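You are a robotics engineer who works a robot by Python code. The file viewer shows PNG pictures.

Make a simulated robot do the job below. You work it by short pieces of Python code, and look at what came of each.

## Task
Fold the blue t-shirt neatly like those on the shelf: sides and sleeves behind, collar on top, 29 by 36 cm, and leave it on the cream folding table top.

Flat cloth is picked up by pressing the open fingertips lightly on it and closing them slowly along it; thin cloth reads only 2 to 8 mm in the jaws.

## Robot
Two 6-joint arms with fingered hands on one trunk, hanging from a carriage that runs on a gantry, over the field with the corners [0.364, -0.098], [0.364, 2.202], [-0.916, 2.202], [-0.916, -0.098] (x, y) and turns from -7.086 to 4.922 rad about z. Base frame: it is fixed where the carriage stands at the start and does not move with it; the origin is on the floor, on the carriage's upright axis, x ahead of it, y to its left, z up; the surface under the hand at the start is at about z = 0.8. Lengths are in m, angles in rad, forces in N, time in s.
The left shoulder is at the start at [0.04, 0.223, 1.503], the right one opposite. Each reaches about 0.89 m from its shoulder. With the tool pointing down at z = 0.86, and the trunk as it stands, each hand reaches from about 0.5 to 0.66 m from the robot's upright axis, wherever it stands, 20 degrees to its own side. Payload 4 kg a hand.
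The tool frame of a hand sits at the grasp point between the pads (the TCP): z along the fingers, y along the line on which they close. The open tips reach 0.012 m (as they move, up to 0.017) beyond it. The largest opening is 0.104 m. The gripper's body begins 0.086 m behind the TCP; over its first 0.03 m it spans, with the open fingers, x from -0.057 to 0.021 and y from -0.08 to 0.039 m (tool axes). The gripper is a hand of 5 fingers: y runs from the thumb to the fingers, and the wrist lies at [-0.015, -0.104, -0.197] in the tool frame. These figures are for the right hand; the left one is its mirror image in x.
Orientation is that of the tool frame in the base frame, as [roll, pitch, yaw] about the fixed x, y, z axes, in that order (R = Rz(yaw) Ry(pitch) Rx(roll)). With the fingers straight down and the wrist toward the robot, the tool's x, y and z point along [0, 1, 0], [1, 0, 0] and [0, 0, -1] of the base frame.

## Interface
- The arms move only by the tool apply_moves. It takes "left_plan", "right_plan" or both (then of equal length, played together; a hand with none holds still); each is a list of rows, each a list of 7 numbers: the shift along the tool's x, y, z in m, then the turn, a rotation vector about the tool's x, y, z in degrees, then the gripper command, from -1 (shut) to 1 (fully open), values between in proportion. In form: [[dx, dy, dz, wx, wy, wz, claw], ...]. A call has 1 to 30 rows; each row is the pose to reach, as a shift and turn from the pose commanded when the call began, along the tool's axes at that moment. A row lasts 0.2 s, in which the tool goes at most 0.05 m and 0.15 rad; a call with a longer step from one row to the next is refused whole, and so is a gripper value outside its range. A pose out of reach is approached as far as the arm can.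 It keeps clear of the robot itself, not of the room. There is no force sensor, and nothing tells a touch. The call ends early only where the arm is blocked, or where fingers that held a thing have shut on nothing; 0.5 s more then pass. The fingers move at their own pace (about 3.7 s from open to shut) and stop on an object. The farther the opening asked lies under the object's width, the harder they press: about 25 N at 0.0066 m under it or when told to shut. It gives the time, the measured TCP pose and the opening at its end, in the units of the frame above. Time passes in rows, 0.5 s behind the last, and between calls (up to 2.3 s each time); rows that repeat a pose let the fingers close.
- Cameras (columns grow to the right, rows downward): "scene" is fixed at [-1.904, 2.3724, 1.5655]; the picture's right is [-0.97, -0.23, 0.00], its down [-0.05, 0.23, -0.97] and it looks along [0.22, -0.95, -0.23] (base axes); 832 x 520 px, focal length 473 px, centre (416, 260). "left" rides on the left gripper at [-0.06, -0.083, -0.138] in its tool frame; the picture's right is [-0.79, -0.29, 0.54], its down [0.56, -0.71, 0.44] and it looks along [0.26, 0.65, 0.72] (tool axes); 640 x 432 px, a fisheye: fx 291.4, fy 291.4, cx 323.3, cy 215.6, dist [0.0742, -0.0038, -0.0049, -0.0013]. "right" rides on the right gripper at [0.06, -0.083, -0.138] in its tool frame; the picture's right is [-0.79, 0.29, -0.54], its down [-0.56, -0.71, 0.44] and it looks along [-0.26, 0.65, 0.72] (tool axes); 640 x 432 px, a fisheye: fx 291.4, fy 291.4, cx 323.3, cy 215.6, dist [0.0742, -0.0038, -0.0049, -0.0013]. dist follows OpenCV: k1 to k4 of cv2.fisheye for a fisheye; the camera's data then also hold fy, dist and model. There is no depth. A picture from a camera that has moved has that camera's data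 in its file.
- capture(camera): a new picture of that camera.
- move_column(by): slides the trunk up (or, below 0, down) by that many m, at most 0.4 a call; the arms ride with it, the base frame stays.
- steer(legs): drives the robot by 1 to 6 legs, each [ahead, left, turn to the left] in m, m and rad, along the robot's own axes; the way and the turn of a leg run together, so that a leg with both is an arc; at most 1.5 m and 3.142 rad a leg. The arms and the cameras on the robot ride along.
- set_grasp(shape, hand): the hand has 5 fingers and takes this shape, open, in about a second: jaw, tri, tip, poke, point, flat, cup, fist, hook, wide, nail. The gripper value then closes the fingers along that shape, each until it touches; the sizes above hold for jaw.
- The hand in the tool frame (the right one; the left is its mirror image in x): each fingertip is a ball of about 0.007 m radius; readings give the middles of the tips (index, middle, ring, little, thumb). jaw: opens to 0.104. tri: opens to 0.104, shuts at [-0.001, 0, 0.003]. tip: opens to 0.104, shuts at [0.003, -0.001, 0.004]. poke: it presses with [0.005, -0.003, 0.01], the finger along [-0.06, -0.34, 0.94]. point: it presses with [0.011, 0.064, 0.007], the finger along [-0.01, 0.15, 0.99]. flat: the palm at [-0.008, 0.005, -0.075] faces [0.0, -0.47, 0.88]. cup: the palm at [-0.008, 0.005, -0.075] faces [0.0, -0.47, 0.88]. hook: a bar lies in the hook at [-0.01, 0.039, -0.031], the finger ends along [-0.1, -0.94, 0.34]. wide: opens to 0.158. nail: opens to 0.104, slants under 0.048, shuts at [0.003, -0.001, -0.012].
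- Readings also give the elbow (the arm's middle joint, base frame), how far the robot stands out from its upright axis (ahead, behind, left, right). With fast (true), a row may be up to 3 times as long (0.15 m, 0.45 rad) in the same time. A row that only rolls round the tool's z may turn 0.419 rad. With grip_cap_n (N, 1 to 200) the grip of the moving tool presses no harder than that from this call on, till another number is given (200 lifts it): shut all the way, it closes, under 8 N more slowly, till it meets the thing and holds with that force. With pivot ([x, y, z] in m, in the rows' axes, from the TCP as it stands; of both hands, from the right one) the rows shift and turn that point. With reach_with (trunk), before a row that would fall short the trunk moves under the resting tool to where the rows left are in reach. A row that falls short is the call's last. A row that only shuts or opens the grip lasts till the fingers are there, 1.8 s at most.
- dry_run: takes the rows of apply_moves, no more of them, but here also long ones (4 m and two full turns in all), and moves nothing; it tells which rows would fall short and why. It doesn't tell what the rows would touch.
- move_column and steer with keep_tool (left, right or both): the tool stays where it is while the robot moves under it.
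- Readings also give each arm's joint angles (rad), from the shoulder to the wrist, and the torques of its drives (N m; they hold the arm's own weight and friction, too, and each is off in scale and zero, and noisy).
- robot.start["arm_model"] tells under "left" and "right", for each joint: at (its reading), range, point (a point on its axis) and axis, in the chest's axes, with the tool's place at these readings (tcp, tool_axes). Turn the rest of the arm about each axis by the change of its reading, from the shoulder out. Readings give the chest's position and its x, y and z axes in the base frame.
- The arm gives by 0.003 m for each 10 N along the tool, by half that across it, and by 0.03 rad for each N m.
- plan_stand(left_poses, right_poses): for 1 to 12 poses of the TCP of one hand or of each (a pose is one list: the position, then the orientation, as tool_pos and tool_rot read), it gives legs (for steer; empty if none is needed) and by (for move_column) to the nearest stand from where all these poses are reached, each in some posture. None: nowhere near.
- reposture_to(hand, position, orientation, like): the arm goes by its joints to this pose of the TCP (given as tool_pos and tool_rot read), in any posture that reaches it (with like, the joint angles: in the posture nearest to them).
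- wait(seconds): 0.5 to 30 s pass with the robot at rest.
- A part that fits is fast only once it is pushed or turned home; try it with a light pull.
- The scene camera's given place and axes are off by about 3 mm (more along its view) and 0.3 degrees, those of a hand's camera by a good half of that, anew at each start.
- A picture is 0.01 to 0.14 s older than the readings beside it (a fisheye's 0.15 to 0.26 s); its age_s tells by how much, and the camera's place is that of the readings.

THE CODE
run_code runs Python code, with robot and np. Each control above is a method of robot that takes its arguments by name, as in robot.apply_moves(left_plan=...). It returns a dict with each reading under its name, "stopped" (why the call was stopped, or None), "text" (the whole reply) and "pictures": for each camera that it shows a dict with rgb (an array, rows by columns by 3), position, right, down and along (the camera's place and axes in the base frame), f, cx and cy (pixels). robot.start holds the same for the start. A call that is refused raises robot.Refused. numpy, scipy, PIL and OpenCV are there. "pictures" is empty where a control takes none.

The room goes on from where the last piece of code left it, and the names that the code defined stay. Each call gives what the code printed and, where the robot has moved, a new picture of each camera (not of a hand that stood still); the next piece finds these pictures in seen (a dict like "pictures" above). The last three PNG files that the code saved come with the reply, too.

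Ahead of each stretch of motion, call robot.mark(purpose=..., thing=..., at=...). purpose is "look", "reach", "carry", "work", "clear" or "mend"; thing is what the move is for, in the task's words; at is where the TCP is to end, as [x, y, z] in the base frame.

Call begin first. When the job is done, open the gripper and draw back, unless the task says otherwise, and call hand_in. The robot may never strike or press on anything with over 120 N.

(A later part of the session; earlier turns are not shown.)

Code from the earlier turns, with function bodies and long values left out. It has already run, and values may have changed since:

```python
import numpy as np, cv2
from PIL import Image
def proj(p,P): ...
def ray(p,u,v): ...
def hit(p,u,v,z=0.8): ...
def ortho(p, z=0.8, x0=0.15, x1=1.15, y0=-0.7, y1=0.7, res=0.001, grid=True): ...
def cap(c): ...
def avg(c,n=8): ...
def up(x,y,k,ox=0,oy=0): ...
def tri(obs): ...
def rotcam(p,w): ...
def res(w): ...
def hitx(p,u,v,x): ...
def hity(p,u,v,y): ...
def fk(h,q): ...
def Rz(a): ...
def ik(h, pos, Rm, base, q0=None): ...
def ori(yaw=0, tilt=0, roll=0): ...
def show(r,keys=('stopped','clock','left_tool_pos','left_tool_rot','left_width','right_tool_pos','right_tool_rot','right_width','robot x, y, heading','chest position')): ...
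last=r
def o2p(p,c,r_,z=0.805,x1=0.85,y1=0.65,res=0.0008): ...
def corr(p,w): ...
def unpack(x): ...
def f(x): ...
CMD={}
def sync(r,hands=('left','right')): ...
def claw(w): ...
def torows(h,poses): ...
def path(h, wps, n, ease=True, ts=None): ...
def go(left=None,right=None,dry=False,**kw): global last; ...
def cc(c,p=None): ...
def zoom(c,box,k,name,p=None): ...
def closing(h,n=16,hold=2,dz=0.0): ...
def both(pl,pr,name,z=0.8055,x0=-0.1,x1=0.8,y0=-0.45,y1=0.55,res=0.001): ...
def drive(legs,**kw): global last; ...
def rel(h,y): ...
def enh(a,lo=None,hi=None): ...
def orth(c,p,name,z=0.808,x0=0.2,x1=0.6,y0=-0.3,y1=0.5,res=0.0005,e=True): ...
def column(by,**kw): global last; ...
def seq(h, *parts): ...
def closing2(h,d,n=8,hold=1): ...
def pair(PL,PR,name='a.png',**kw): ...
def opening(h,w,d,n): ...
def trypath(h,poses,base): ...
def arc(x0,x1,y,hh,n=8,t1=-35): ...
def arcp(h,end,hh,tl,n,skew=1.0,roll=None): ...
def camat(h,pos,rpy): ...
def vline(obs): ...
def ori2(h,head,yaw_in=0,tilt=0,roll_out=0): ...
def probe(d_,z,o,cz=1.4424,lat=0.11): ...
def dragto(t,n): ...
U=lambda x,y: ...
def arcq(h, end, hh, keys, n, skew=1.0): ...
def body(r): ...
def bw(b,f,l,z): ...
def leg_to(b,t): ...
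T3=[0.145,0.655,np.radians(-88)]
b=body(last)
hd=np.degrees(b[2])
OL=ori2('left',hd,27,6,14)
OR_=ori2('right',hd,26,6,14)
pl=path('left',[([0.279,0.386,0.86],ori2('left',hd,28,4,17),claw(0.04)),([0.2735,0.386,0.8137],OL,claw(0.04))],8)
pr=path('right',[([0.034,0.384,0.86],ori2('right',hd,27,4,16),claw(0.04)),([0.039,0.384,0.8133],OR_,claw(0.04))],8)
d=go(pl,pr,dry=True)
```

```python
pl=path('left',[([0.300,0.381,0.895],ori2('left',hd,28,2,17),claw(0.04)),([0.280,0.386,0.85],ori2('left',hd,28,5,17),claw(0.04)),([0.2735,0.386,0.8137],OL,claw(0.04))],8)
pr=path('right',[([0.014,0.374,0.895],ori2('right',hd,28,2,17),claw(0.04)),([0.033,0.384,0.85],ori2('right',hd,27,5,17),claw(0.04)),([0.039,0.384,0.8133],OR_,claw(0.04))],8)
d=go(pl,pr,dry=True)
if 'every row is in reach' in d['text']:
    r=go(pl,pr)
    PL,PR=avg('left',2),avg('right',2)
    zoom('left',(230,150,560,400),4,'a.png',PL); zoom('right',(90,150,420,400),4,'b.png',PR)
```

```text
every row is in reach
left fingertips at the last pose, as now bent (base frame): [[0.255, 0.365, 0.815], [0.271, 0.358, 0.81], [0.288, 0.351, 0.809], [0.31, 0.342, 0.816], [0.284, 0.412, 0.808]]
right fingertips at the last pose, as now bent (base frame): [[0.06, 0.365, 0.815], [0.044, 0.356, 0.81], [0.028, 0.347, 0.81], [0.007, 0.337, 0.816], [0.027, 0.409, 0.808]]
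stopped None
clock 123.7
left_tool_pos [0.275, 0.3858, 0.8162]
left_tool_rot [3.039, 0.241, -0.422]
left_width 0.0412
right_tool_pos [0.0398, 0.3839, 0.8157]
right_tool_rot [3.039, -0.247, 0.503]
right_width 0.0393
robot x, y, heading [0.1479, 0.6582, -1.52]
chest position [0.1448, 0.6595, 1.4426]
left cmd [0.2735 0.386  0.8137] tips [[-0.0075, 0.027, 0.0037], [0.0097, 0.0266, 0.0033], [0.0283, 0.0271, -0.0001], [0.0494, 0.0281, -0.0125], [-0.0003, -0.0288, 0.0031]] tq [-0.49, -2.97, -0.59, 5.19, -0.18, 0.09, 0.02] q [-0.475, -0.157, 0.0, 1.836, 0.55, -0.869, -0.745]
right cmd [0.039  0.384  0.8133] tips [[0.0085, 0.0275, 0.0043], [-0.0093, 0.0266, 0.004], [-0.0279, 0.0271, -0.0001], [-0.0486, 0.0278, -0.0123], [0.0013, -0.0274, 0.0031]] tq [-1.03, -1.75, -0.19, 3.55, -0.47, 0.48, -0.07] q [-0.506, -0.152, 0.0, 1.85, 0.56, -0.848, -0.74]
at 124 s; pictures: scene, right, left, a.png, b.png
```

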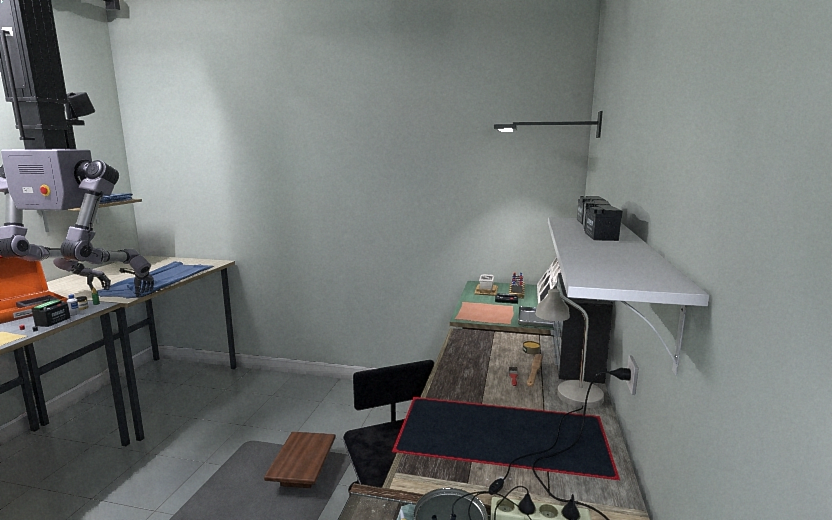

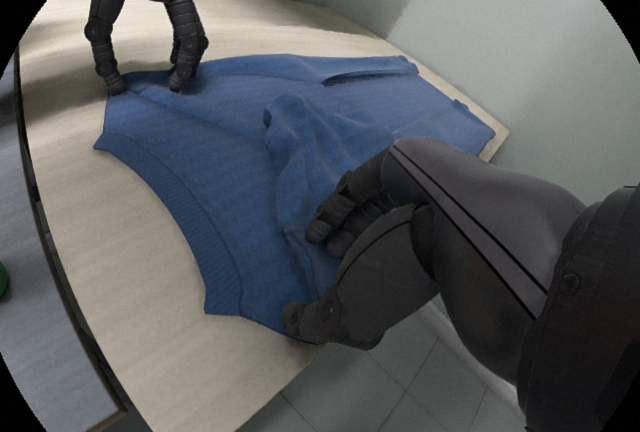

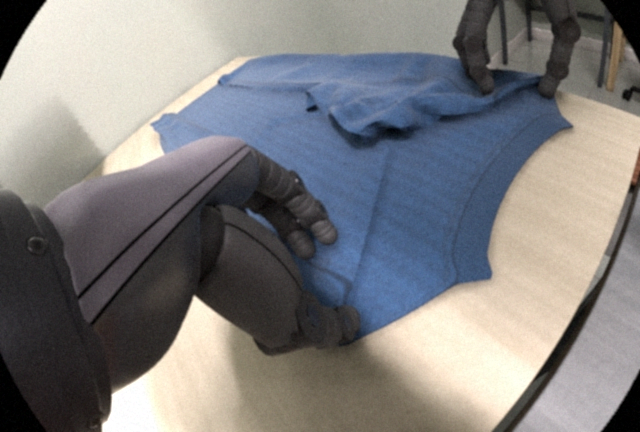

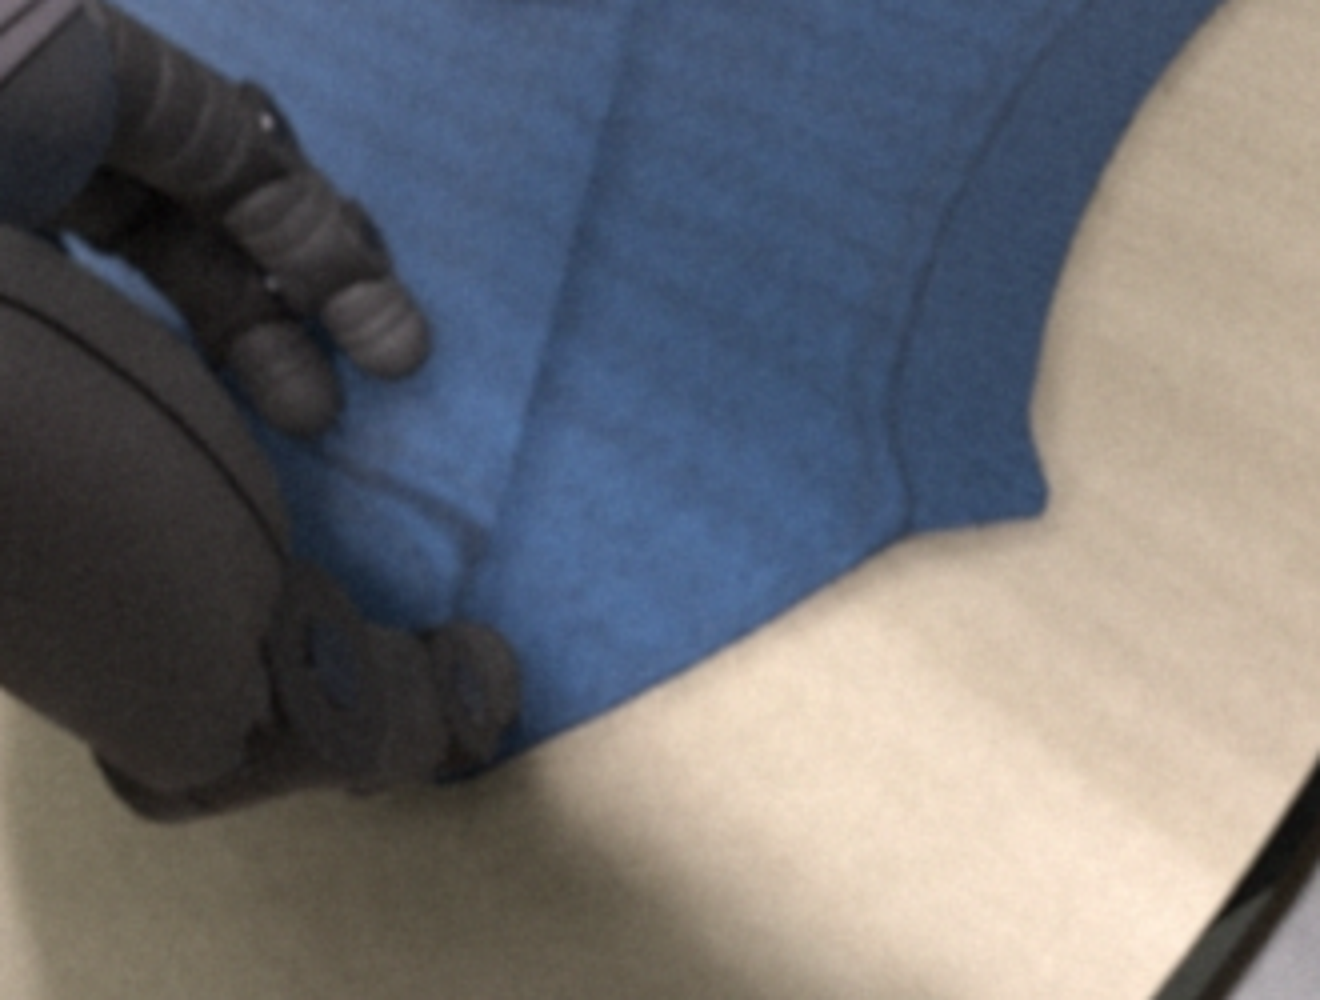

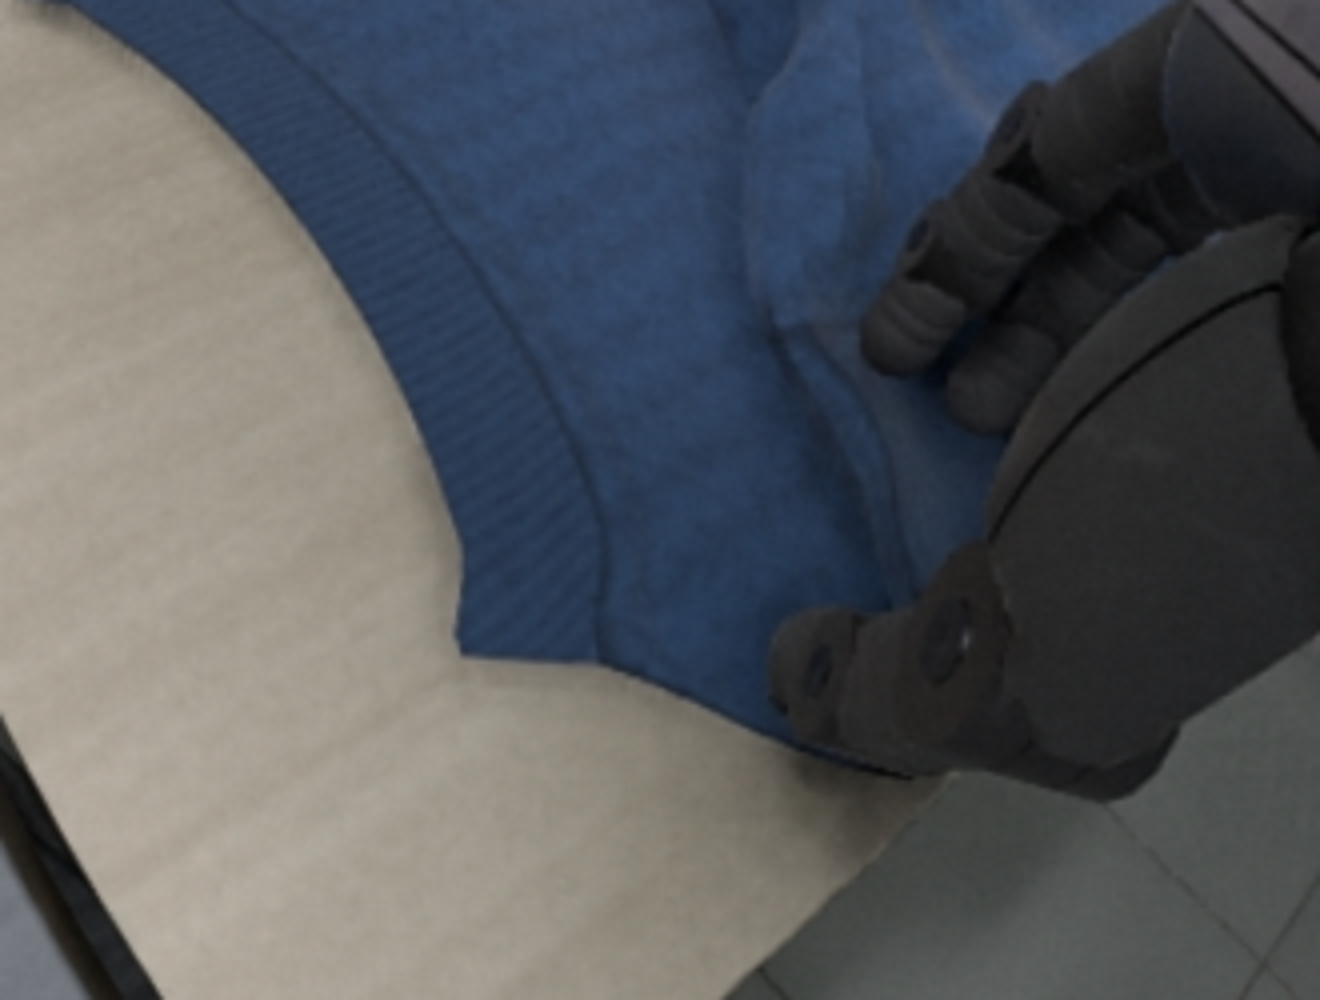

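```python
d=[0.0006,-0.012,0.0005]
pl=closing2('left',d,n=10,hold=1); pr=closing2('right',d,n=10,hold=1)
dd=go(pl,pr,dry=True)
if 'every row is in reach' in dd['text']:
    r=go(pl,pr)
```

```text
every row is in reach
left fingertips at the last pose, as now bent (base frame): [[0.256, 0.353, 0.815], [0.272, 0.346, 0.812], [0.289, 0.339, 0.81], [0.31, 0.33, 0.817], [0.285, 0.401, 0.808]]
right fingertips at the last pose, as now bent (base frame): [[0.06, 0.353, 0.815], [0.045, 0.344, 0.811], [0.029, 0.336, 0.81], [0.008, 0.325, 0.817], [0.029, 0.398, 0.809]]
stopped None
clock 126.5
left_tool_pos [0.2741, 0.3729, 0.816]
left_tool_rot [3.032, 0.239, -0.426]
left_width 0.0097
right_tool_pos [0.0408, 0.3713, 0.8158]
right_tool_rot [3.032, -0.241, 0.505]
right_width 0.0099
robot x, y, heading [0.1479, 0.6581, -1.52]
chest position [0.1446, 0.6593, 1.4424]
left cmd [0.2741 0.374  0.8142] tips [[-0.0063, 0.0129, 0.0043], [0.0103, 0.0123, 0.0034], [0.0272, 0.013, -0.0007], [0.0448, 0.0086, -0.0118], [-0.0025, 0.0007, -0.0028]] tq [0.34, -2.38, -0.05, 5.15, -0.58, 0.19, 0.01] q [-0.443, -0.157, 0.0, 1.815, 0.546, -0.873, -0.74]
right cmd [0.0396 0.372  0.8138] tips [[0.0073, 0.0134, 0.0051], [-0.0103, 0.0113, 0.0033], [-0.0275, 0.0101, -0.0008], [-0.0455, 0.0091, -0.0116], [0.0025, -0.0016, -0.0016]] tq [0.17, -1.51, -0.44, 4.49, -0.79, 0.31, 0.02] q [-0.476, -0.154, 0.0, 1.833, 0.553, -0.85, -0.733]
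at 126 s; pictures: scene, right, left
```

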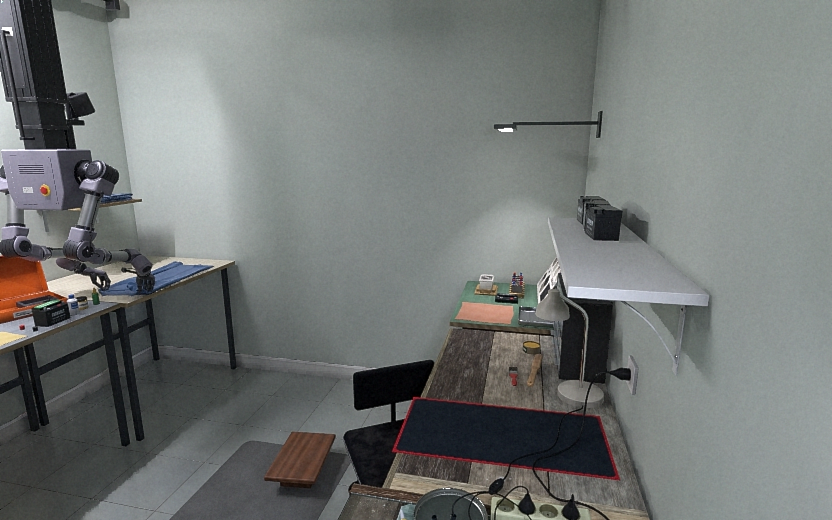

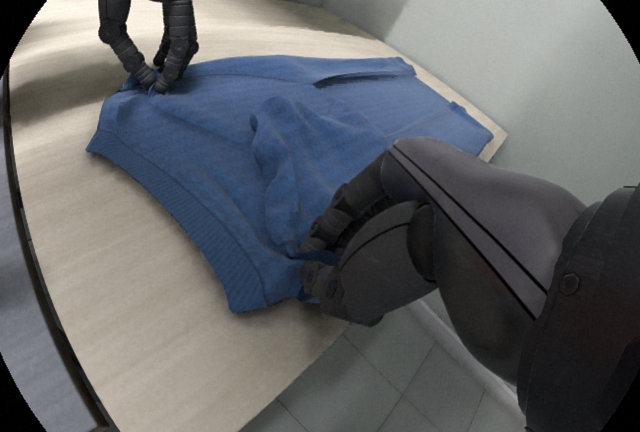

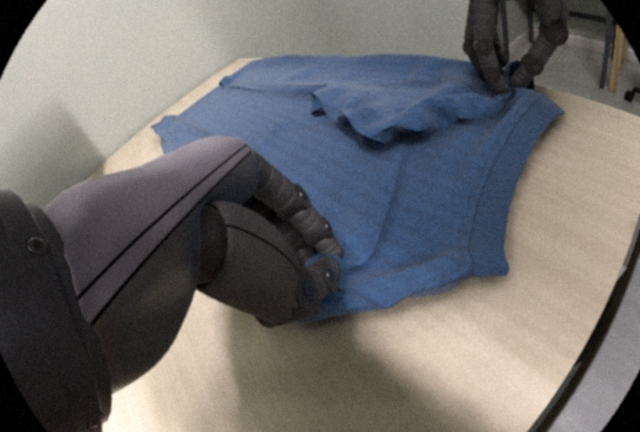

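```python
PL=avg('left',6); PR=avg('right',6)
a=Image.fromarray(PL['rgb']).crop((270,200,430,340)).resize((640,560),Image.BICUBIC)
b=Image.fromarray(PR['rgb']).crop((240,210,400,350)).resize((640,560),Image.BICUBIC)
c=Image.fromarray(PL['rgb']).crop((440,20,600,160)).resize((640,560),Image.BICUBIC)
d_=Image.fromarray(PR['rgb']).crop((70,30,230,170)).resize((640,560),Image.BICUBIC)
im=np.vstack([np.hstack([enh(np.array(a)),enh(np.array(b))]),np.hstack([enh(np.array(d_)),enh(np.array(c))])])
Image.fromarray(im).save('a.png')
print(hd)
```

```text
-87.11670719370237
at 126 s; pictures: a.png
```

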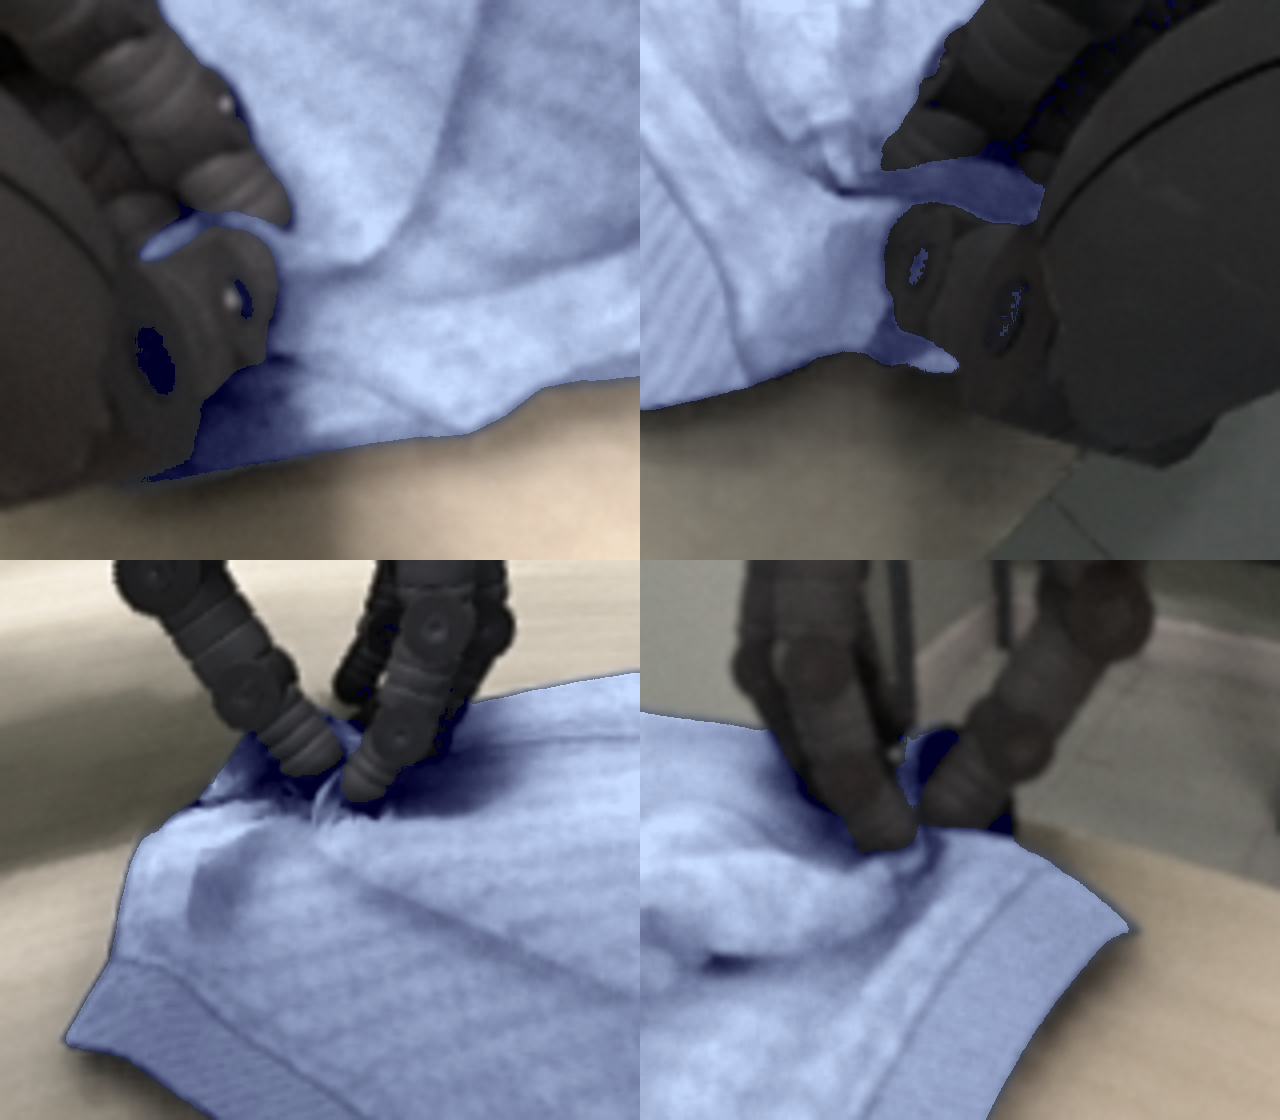

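```python
b=body(last); print(b)
mid0=(CMD['left'][0]+CMD['right'][0])/2; half=(CMD['left'][0]-CMD['right'][0])/2; half[2]=0
print(mid0,half)
ux=np.array([ (0.180-mid0[0])/(-0.222-mid0[1]) ])[0]
def M(y,z): return np.array([mid0[0]+ux*(y-mid0[1]),y,z])
# half vector perpendicular to strip axis at the end
hl=np.linalg.norm(half)
half_end=hl*np.array([np.cos(np.radians(2.4)),np.sin(np.radians(2.4)),0])
def HP(h,y,z,u):
    hv=half*(1-u)+half_end*u
    return M(y,z)+(hv if h=='left' else -hv)
def rise(h):
    return path(h,[(HP(h,0.364,0.875,0.1),ori2(h,hd,28,8,17),-1),(HP(h,0.335,0.96,0.3),ori2(h,hd,28,12,22),-1),(HP(h,0.275,1.045,0.5),ori2(h,hd,25,22,22),-1)],13)
pl=rise('left'); pr=rise('right')
dd=go(pl,pr,dry=True)
for h,ps in(('left',pl),('right',pr)):
    o=trypath(h,[(p,R) for p,R,c in ps],[*b,1.4424])
    print(h,[ (round(e,4),round(q[1],2)) for e,q,P in o])
    print(o[-1][1].round(2), o[-1][2].round(3))
b2=np.r_[bw(b,0.30,0,0)[:2],b[2]]; print(b2)
```

```text
[ 0.1446      0.6593     -1.52067313]
[0.15685 0.373   0.814  ] [0.11725 0.001   0.     ]
every row is in reach
left fingertips at the last pose, as now bent (base frame): [[0.268, 0.269, 1.049], [0.283, 0.264, 1.043], [0.299, 0.259, 1.04], [0.32, 0.257, 1.042], [0.277, 0.279, 1.048]]
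right fingertips at the last pose, as now bent (base frame): [[0.056, 0.264, 1.049], [0.04, 0.258, 1.043], [0.024, 0.252, 1.04], [0.004, 0.248, 1.042], [0.044, 0.276, 1.046]]
left [(np.float64(0.0), np.float64(-0.15)), (np.float64(0.0), np.float64(-0.15)), (np.float64(0.0), np.float64(-0.15)), (np.float64(0.0), np.float64(-0.14)), (np.float64(0.0), np.float64(-0.14)), (np.float64(0.0), np.float64(-0.13)), (np.float64(0.0), np.float64(-0.11)), (np.float64(0.0), np.float64(-0.12)), (np.float64(0.0), np.float64(-0.13)), (np.float64(0.0), np.float64(-0.14)), (np.float64(0.0), np.float64(-0.15)), (np.float64(0.0), np.float64(-0.15)), (np.float64(0.0), np.float64(-0.16))]
[-0.33 -0.16  0.    2.33  0.56 -1.19 -0.32] [[0.299 0.627 1.442]
 [0.369 0.631 1.442]
 [0.351 0.663 1.346]
 [0.311 0.71  1.111]
 [0.324 0.608 1.125]
 [0.405 0.411 1.173]
 [0.377 0.371 1.147]]
right [(np.float64(0.0), np.float64(-0.15)), (np.float64(0.0), np.float64(-0.14)), (np.float64(0.0), np.float64(-0.14)), (np.float64(0.0), np.float64(-0.13)), (np.float64(0.0), np.float64(-0.12)), (np.float64(0.0), np.float64(-0.1)), (np.float64(0.0), np.float64(-0.09)), (np.float64(0.0), np.float64(-0.09)), (np.float64(0.0), np.float64(-0.1)), (np.float64(0.0), np.float64(-0.1)), (np.float64(0.0), np.float64(-0.11)), (np.float64(0.0), np.float64(-0.12)), (np.float64(0.0), np.float64(-0.12))]
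[-0.35 -0.12  0.    2.35  0.59 -1.17 -0.3 ] [[-0.006  0.612  1.442]
 [-0.076  0.608  1.442]
 [-0.066  0.644  1.346]
 [-0.039  0.7    1.111]
 [-0.04   0.597  1.124]
 [-0.096  0.391  1.173]
 [-0.065  0.354  1.146]]
[ 0.15963066  0.35967677 -1.52067313]
at 126 s; pictures: scene
```

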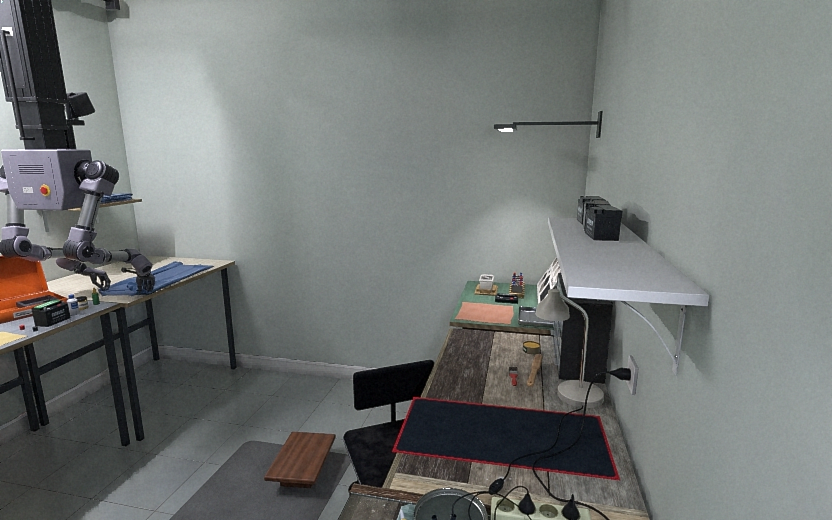

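```python
b2=np.r_[bw(b,0.295,-0.010,0)[:2],b[2]]; print(b2)
sv=dict(CMD)
sh=np.r_[b2[:2]-b[:2],0]
for h,ps in(('left',pl),('right',pr)): CMD[h]=(ps[-1][0]+sh,ps[-1][1])
print(CMD['left'][0],CMD['right'][0])
def desc(h):
    e=0 if h=='left' else 1
    return path(h,[(HP(h,-0.10,1.015,0.7),ori2(h,hd,20+3*e,10,22+2*e),-1),(HP(h,-0.175,0.94,0.9),ori2(h,hd,8+3*e,-6,24+2*e),-1),(HP(h,-0.21,0.875,1),ori2(h,hd,-5+2*e,-19,22+2*e),-1),(HP(h,-0.220,0.845,1),ori2(h,hd,-13+2*e,-27,18+2*e),-1)],18)
for h in('left','right'):
    ps=desc(h)
    o=trypath(h,[(p,R) for p,R,c in ps],[*b2,1.4424])
    print(h)
    for (e,q,P),(p,R,c) in zip(o,ps): print(p.round(3),round(e,4),q.round(2),P[5].round(3),P[3].round(3))
CMD.update(sv)
```

```text
[ 0.14939271  0.36416947 -1.52067313]
[ 0.28265636 -0.01717548  1.045     ] [ 0.04825495 -0.02308558  1.045     ]
left
[ 0.284 -0.027  1.043] 0.0 [-0.29 -0.16  0.    2.31  0.54 -1.21 -0.3 ] [0.41  0.103 1.174] [0.317 0.401 1.108]
[ 0.286 -0.04   1.039] 0.0 [-0.24 -0.16  0.    2.26  0.52 -1.24 -0.27] [0.411 0.086 1.175] [0.318 0.384 1.105]
[ 0.288 -0.056  1.034] 0.0 [-0.18 -0.15  0.    2.21  0.49 -1.27 -0.25] [0.411 0.067 1.176] [0.32  0.364 1.102]
[ 0.29  -0.072  1.027] 0.0 [-0.12 -0.15  0.    2.14  0.46 -1.29 -0.22] [0.411 0.045 1.176] [0.323 0.342 1.101]
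[ 0.292 -0.089  1.019] 0.0 [-0.05 -0.15  0.    2.07  0.43 -1.31 -0.2 ] [0.41  0.022 1.174] [0.324 0.32  1.101]
[ 0.293 -0.105  1.009] 0.0 [ 0.01 -0.15  0.    1.98  0.4  -1.33 -0.17] [ 4.08e-01 -1.00e-03  1.17e+00] [0.325 0.299 1.102]
[ 0.294 -0.122  0.996] 0.0 [ 0.07 -0.15  0.    1.89  0.38 -1.32 -0.14] [ 0.407 -0.024  1.162] [0.327 0.279 1.105]
[ 0.294 -0.138  0.98 ] 0.0 [ 0.13 -0.14  0.    1.78  0.36 -1.31 -0.11] [ 0.405 -0.047  1.152] [0.329 0.26  1.108]
[ 0.295 -0.153  0.963] 0.0 [ 0.19 -0.14  0.    1.66  0.34 -1.29 -0.08] [ 0.403 -0.069  1.14 ] [0.332 0.24  1.113]
[ 0.295 -0.167  0.945] 0.0 [ 0.24 -0.13  0.    1.54  0.32 -1.26 -0.05] [ 0.401 -0.09   1.127] [0.334 0.221 1.119]
[ 0.296 -0.178  0.928] 0.0 [ 0.3  -0.13  0.    1.42  0.3  -1.24 -0.01] [ 0.398 -0.108  1.115] [0.335 0.204 1.125]
[ 0.296 -0.188  0.911] 0.0 [ 0.35 -0.13  0.    1.29  0.27 -1.2   0.03] [ 0.394 -0.125  1.102] [0.336 0.187 1.133]
[ 0.296 -0.196  0.895] 0.0 [ 0.41 -0.13  0.    1.16  0.25 -1.16  0.07] [ 0.391 -0.14   1.09 ] [0.337 0.169 1.142]
[ 0.297 -0.203  0.881] 0.0 [ 0.47 -0.13  0.    1.03  0.24 -1.12  0.11] [ 0.389 -0.153  1.078] [0.339 0.153 1.151]
[ 0.297 -0.208  0.869] 0.0 [ 0.52 -0.13  0.    0.9   0.21 -1.09  0.15] [ 0.385 -0.164  1.07 ] [0.339 0.136 1.162]
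[ 0.297 -0.211  0.859] 0.0 [ 0.59 -0.13  0.    0.77  0.19 -1.05  0.19] [ 0.381 -0.174  1.063] [0.339 0.12  1.175]
[ 0.297 -0.214  0.851] 0.0 [ 0.65 -0.13  0.    0.64  0.18 -1.01  0.23] [ 0.378 -0.183  1.057] [0.34  0.104 1.189]
[ 0.297 -0.215  0.845] 0.0 [ 0.71 -0.13  0.    0.5   0.17 -0.96  0.25] [ 0.376 -0.189  1.053] [0.34  0.088 1.204]
right
[ 0.05  -0.033  1.043] 0.0 [-0.31 -0.12  0.    2.32  0.57 -1.2  -0.29] [-0.09   0.082  1.174] [-0.033  0.39   1.108]
[ 0.052 -0.046  1.039] 0.0 [-0.25 -0.13  0.    2.28  0.55 -1.24 -0.27] [-0.088  0.065  1.175] [-0.031  0.371  1.104]
[ 0.054 -0.061  1.034] 0.0 [-0.19 -0.13  0.    2.22  0.53 -1.27 -0.25] [-0.085  0.044  1.175] [-0.029  0.35   1.101]
[ 0.056 -0.078  1.028] 0.0 [-0.12 -0.13  0.    2.15  0.51 -1.31 -0.23] [-0.082  0.02   1.174] [-0.029  0.327  1.1  ]
[ 0.057 -0.095  1.02 ] 0.0 [-0.05 -0.12  0.    2.07  0.5  -1.33 -0.21] [-0.08  -0.004  1.172] [-0.029  0.303  1.1  ]
[ 0.059 -0.112  1.01 ] 0.0 [ 0.01 -0.12  0.    1.98  0.48 -1.35 -0.19] [-0.077 -0.028  1.167] [-0.029  0.28   1.101]
[ 0.059 -0.129  0.997] 0.0 [ 0.07 -0.12  0.    1.88  0.46 -1.35 -0.16] [-0.073 -0.051  1.16 ] [-0.028  0.26   1.104]
[ 0.06  -0.146  0.981] 0.0 [ 0.13 -0.12  0.    1.77  0.44 -1.33 -0.13] [-0.069 -0.074  1.149] [-0.027  0.24   1.108]
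[ 0.06  -0.162  0.963] 0.0 [ 0.19 -0.11  0.    1.65  0.42 -1.31 -0.11] [-0.065 -0.097  1.137] [-0.027  0.219  1.113]
[ 0.061 -0.175  0.946] 0.0 [ 0.25 -0.11  0.    1.53  0.4  -1.29 -0.09] [-0.061 -0.117  1.124] [-0.028  0.2    1.119]
[ 0.061 -0.187  0.929] 0.0 [ 0.31 -0.11  0.    1.41  0.38 -1.26 -0.06] [-0.057 -0.134  1.112] [-0.026  0.183  1.126]
[ 0.062 -0.197  0.912] 0.0 [ 0.36 -0.11  0.    1.28  0.35 -1.22 -0.02] [-0.052 -0.15   1.099] [-0.025  0.166  1.133]
[ 0.062 -0.206  0.896] 0.0 [ 0.42 -0.12  0.    1.15  0.32 -1.18  0.02] [-0.047 -0.163  1.086] [-0.023  0.149  1.142]
[ 0.062 -0.212  0.881] 0.0 [ 0.47 -0.12  0.    1.03  0.3  -1.13  0.06] [-0.043 -0.175  1.075] [-0.022  0.133  1.151]
[ 0.062 -0.217  0.869] 0.0 [ 0.53 -0.12  0.    0.9   0.28 -1.1   0.09] [-0.038 -0.186  1.066] [-0.021  0.117  1.162]
[ 0.063 -0.221  0.859] 0.0 [ 0.59 -0.12  0.    0.77  0.26 -1.06  0.13] [-0.033 -0.195  1.059] [-0.019  0.101  1.175]
[ 0.063 -0.223  0.851] 0.0 [ 0.65 -0.12  0.    0.63  0.24 -1.01  0.16] [-0.029 -0.203  1.054] [-0.017  0.085  1.189]
[ 0.063 -0.225  0.845] 0.0 [ 0.71 -0.12  0.    0.5   0.23 -0.96  0.18] [-0.026 -0.209  1.049] [-0.016  0.069  1.204]
at 126 s; pictures: none, as the robot has not moved
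```

```python
robot.mark(purpose="work",thing="blue t-shirt: fold the collar end over onto the hem",at=[0.18,-0.22,0.845])
pl=rise('left'); pr=rise('right')
r=go(pl,pr)
S=avg('scene',4); zoom('scene',(60,215,255,315),7,'a.png',S)
```

```text
stopped None
clock 129.6
left_tool_pos [0.2784, 0.2781, 1.0452]
left_tool_rot [2.758, 0.382, -0.386]
left_width 0.0071
right_tool_pos [0.0439, 0.2719, 1.0456]
right_tool_rot [2.759, -0.388, 0.486]
right_width 0.0046
robot x, y, heading [0.1478, 0.6581, -1.52]
chest position [0.1446, 0.6594, 1.4423]
left cmd [0.2779 0.278  1.045 ] tips [[-0.0067, 0.0143, 0.0047], [0.0095, 0.0118, 0.0036], [0.0264, 0.0026, -0.0009], [0.0452, 0.0073, -0.0118], [-0.0026, 0.0022, -0.002]] tq [4.93, -2.42, -0.47, 7.82, 0.5, 0.77, 0.14] q [-0.332, -0.157, 0.0, 2.335, 0.562, -1.187, -0.319]
right cmd [0.0435 0.272  1.045 ] tips [[0.0074, 0.0127, 0.0051], [-0.0095, 0.0105, 0.0053], [-0.0257, 0.0048, -0.0007], [-0.0436, 0.0053, -0.0123], [0.0023, -0.0015, 0.0003]] tq [3.23, -2.29, -0.51, 6.94, 0.09, 0.85, 0.02] q [-0.351, -0.12, 0.0, 2.349, 0.586, -1.171, -0.298]
at 130 s; pictures: scene, right, left, a.png
```

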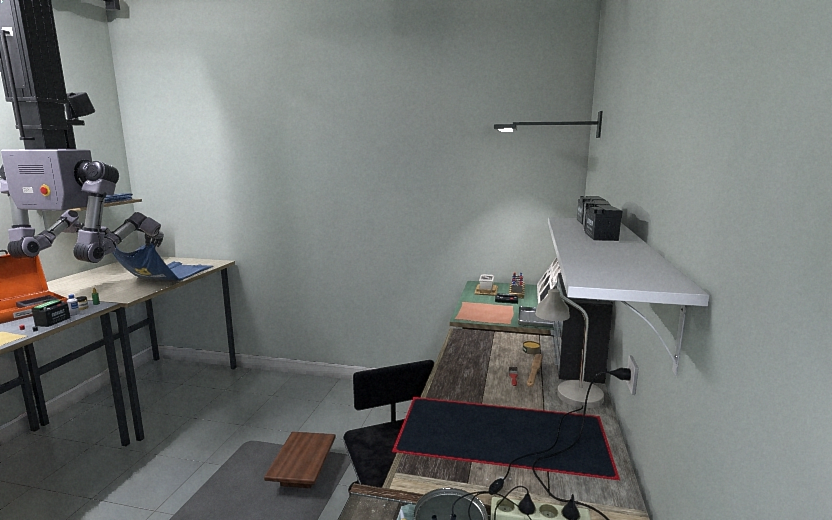

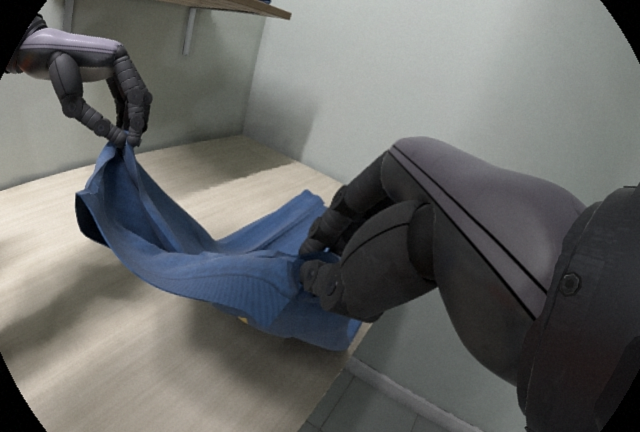

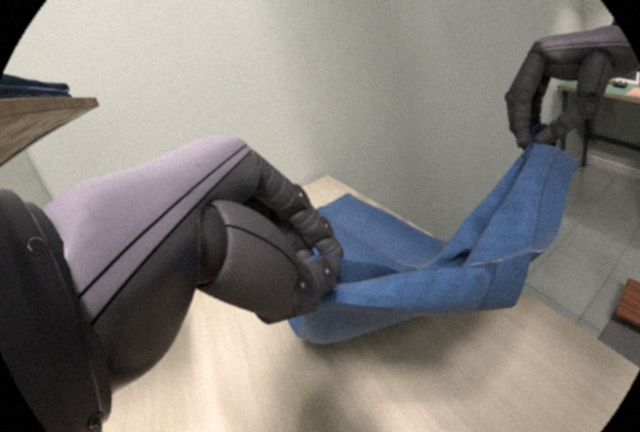

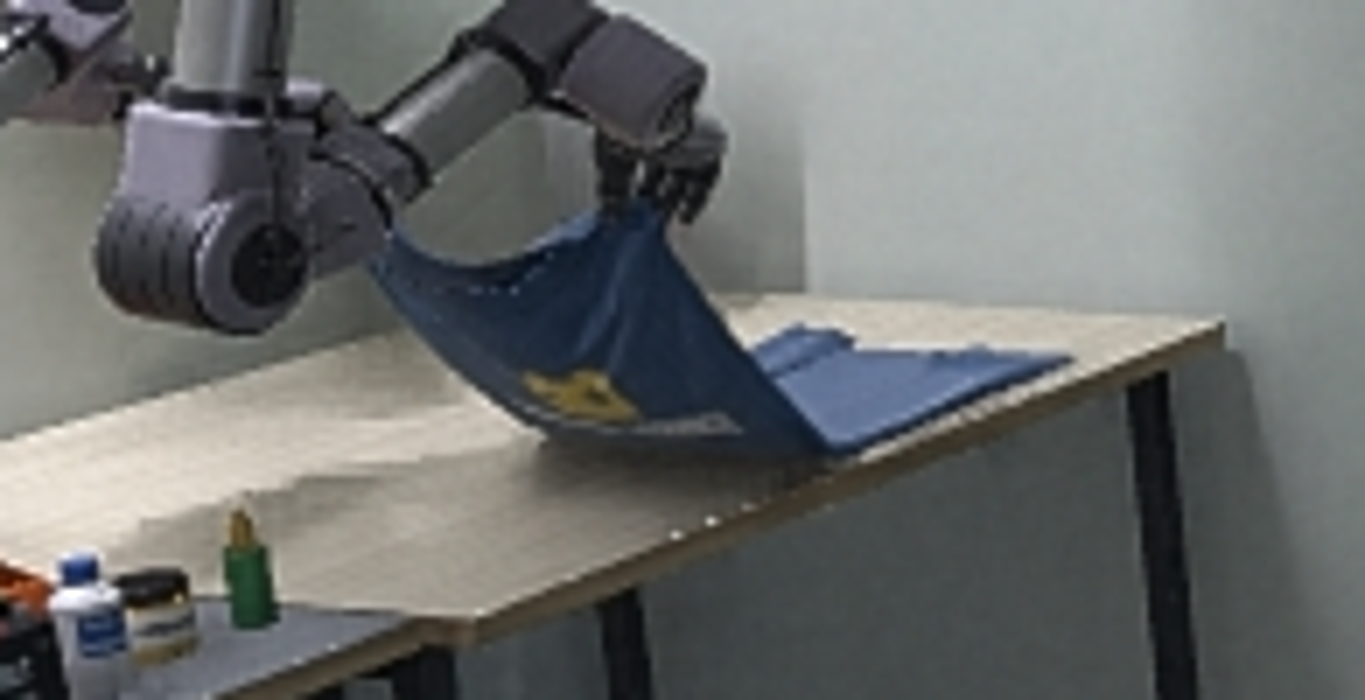

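```python
PL=avg('left',8); PR=avg('right',8)
Image.fromarray(enh(np.array(Image.fromarray(PR['rgb']).crop((60,110,380,360)).resize((1280,1000),Image.BICUBIC)))).save('a.png')
Image.fromarray(enh(np.array(Image.fromarray(PL['rgb']).crop((280,110,600,360)).resize((1280,1000),Image.BICUBIC)))).save('b.png')
```

```text
at 130 s; pictures: a.png, b.png
```

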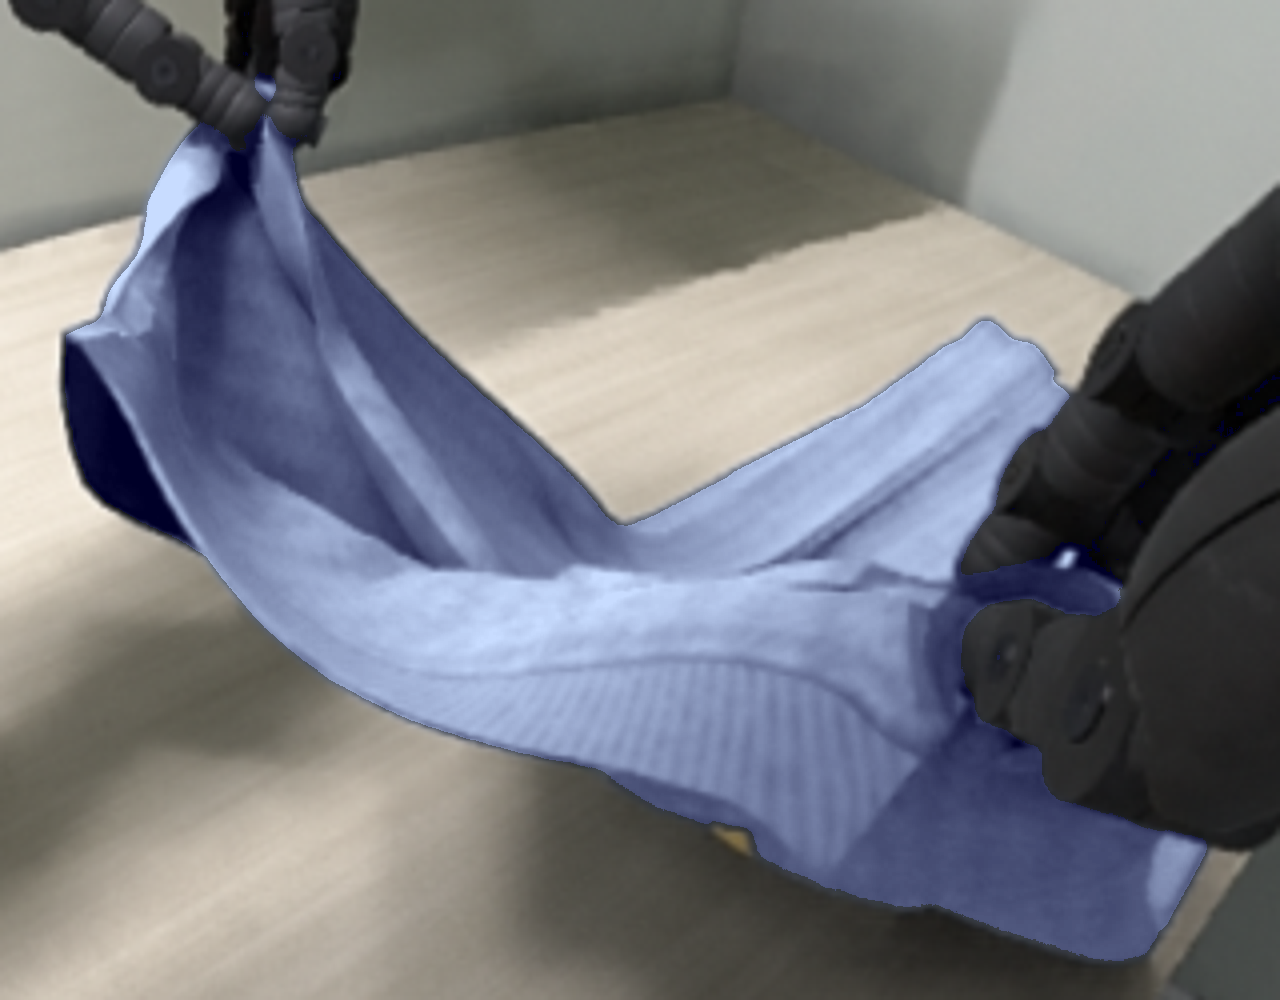

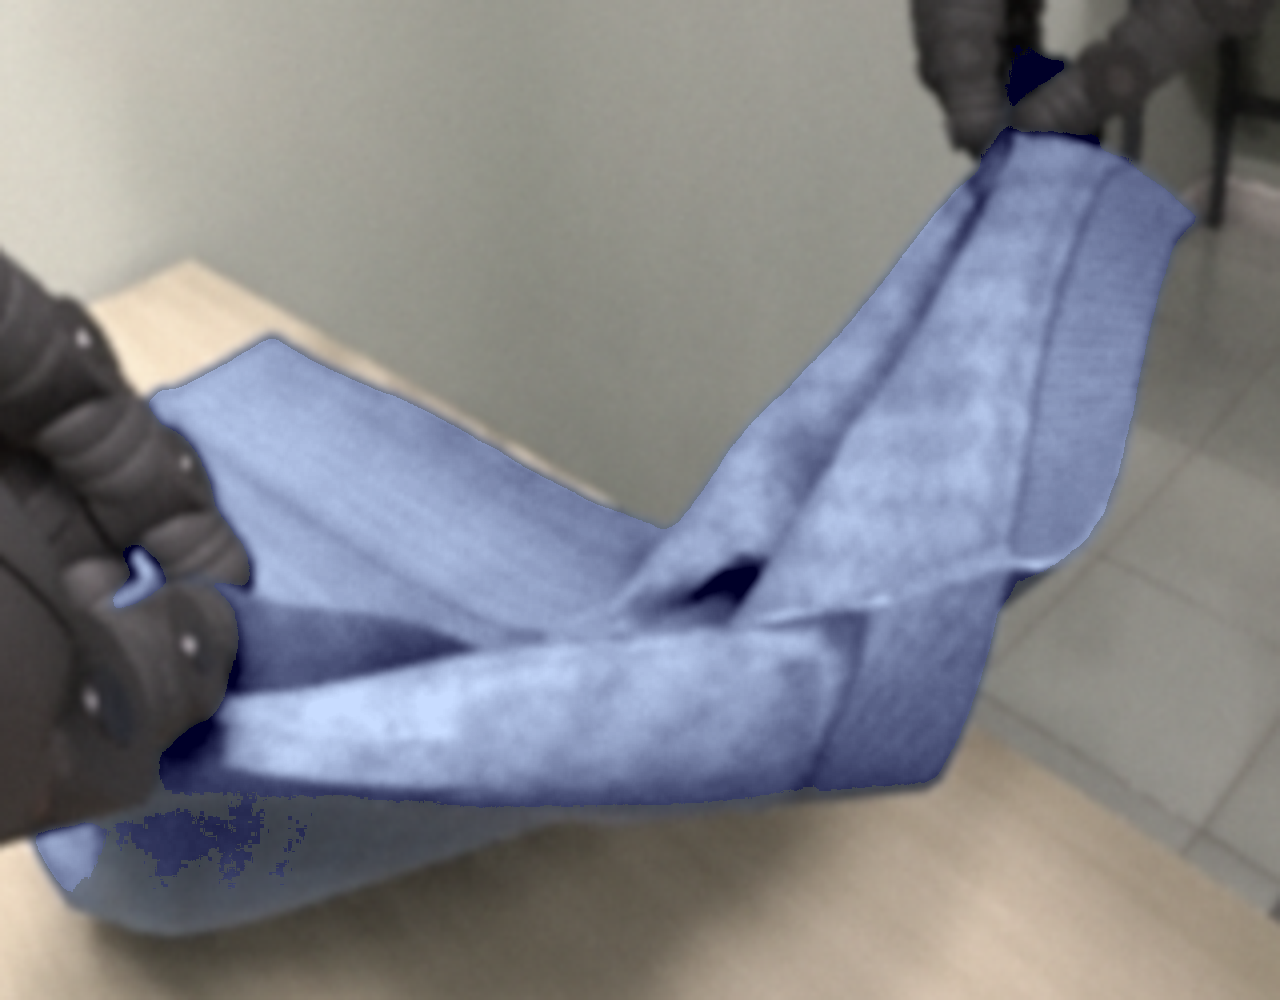

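```python
r=drive([[0.31,-0.010,0.0]])
def desc(h):
    e=0 if h=='left' else 1
    return path(h,[(HP(h,-0.11,1.012,0.7),ori2(h,hd,20+2*e,10,22+1*e),-1),(HP(h,-0.172,0.94,0.9),ori2(h,hd,8+2*e,-6,24+1*e),-1)],9)
ok = r['stopped'] is None and r['left_width']>0.001 and r['right_width']>0.001
print(r['text'][:300])
if ok:
    pl=desc('left'); pr=desc('right')
    dd=go(pl,pr,dry=True)
    if 'every row is in reach' in dd['text']: r=go(pl,pr)
S=avg('scene',4); zoom('scene',(60,215,255,315),7,'a.png',S)
```

```text
stopped None
clock 133.0
left_tool_pos [0.2814, -0.0408, 1.0448]
left_tool_rot [2.758, 0.382, -0.392]
left_width 0.0048
right_tool_pos [0.0469, -0.0454, 1.045]
right_tool_rot [2.759, -0.388, 0.481]
right_width 0.0032
robot x, y, heading [0.1473, 0.3407, -1.524]
chest position [0.1496, 0.3409, 1.4424]
cmd [ 0.2758 -0.04    1.045 ] [ 0.0414 -0.0449  1.045 ]
clock: 133.0
left_tool_pos: [0.2814, -0.0408, 1.0448]
left_tool_rot: [2.758, 0.382, -0.392]
left_width: 0.0048
left_shape: jaw
left_fingertips: [[-0.0075, 0.0135, 0.0048], [0.0097, 0.0098, 0.0043], [0.0258, 0.0009, -0.0012], [0.0439, 0.0063, -0.0117], [-0.0018, 0.0018, -0.0013]]
left_joint angles: [
every row is in reach
left fingertips at the last pose, as now bent (base frame): [[0.291, -0.179, 0.937], [0.307, -0.178, 0.931], [0.325, -0.171, 0.93], [0.345, -0.179, 0.932], [0.299, -0.17, 0.941]]
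right fingertips at the last pose, as now bent (base frame): [[0.078, -0.186, 0.938], [0.062, -0.188, 0.93], [0.044, -0.186, 0.931], [0.024, -0.192, 0.932], [0.068, -0.175, 0.941]]
stopped None
clock 135.8
left_tool_pos [0.301, -0.1682, 0.94]
left_tool_rot [-3.033, 0.417, -0.089]
left_width 0.0048
right_tool_pos [0.0663, -0.1763, 0.94]
right_tool_rot [-3.033, -0.443, 0.224]
right_width 0.0029
robot x, y, heading [0.1473, 0.3406, -1.524]
chest position [0.1496, 0.3408, 1.4424]
left cmd [ 0.2952 -0.1675  0.94  ] tips [[-0.0075, 0.0135, 0.0048], [0.0097, 0.0098, 0.0043], [0.0258, 0.0009, -0.0012], [0.0439, 0.0063, -0.0117], [-0.0022, 0.0022, -0.0018]] tq [17.68, -3.29, 0.4, 8.24, -0.17, 0.58, 0.07] q [0.185, -0.119, 0.0, 1.604, 0.326, -1.29, -0.035]
right cmd [ 0.0609 -0.1765  0.94  ] tips [[0.0074, 0.0127, 0.0051], [-0.0095, 0.0105, 0.0053], [-0.0261, 0.0051, -0.0022], [-0.0436, 0.0053, -0.0123], [0.0011, -0.0008, 0.0]] tq [13.12, -2.52, -0.57, 6.83, -0.19, 0.44, 0.04] q [0.195, -0.154, 0.0, 1.587, 0.337, -1.302, -0.073]
at 136 s; pictures: scene, right, left, a.png
```

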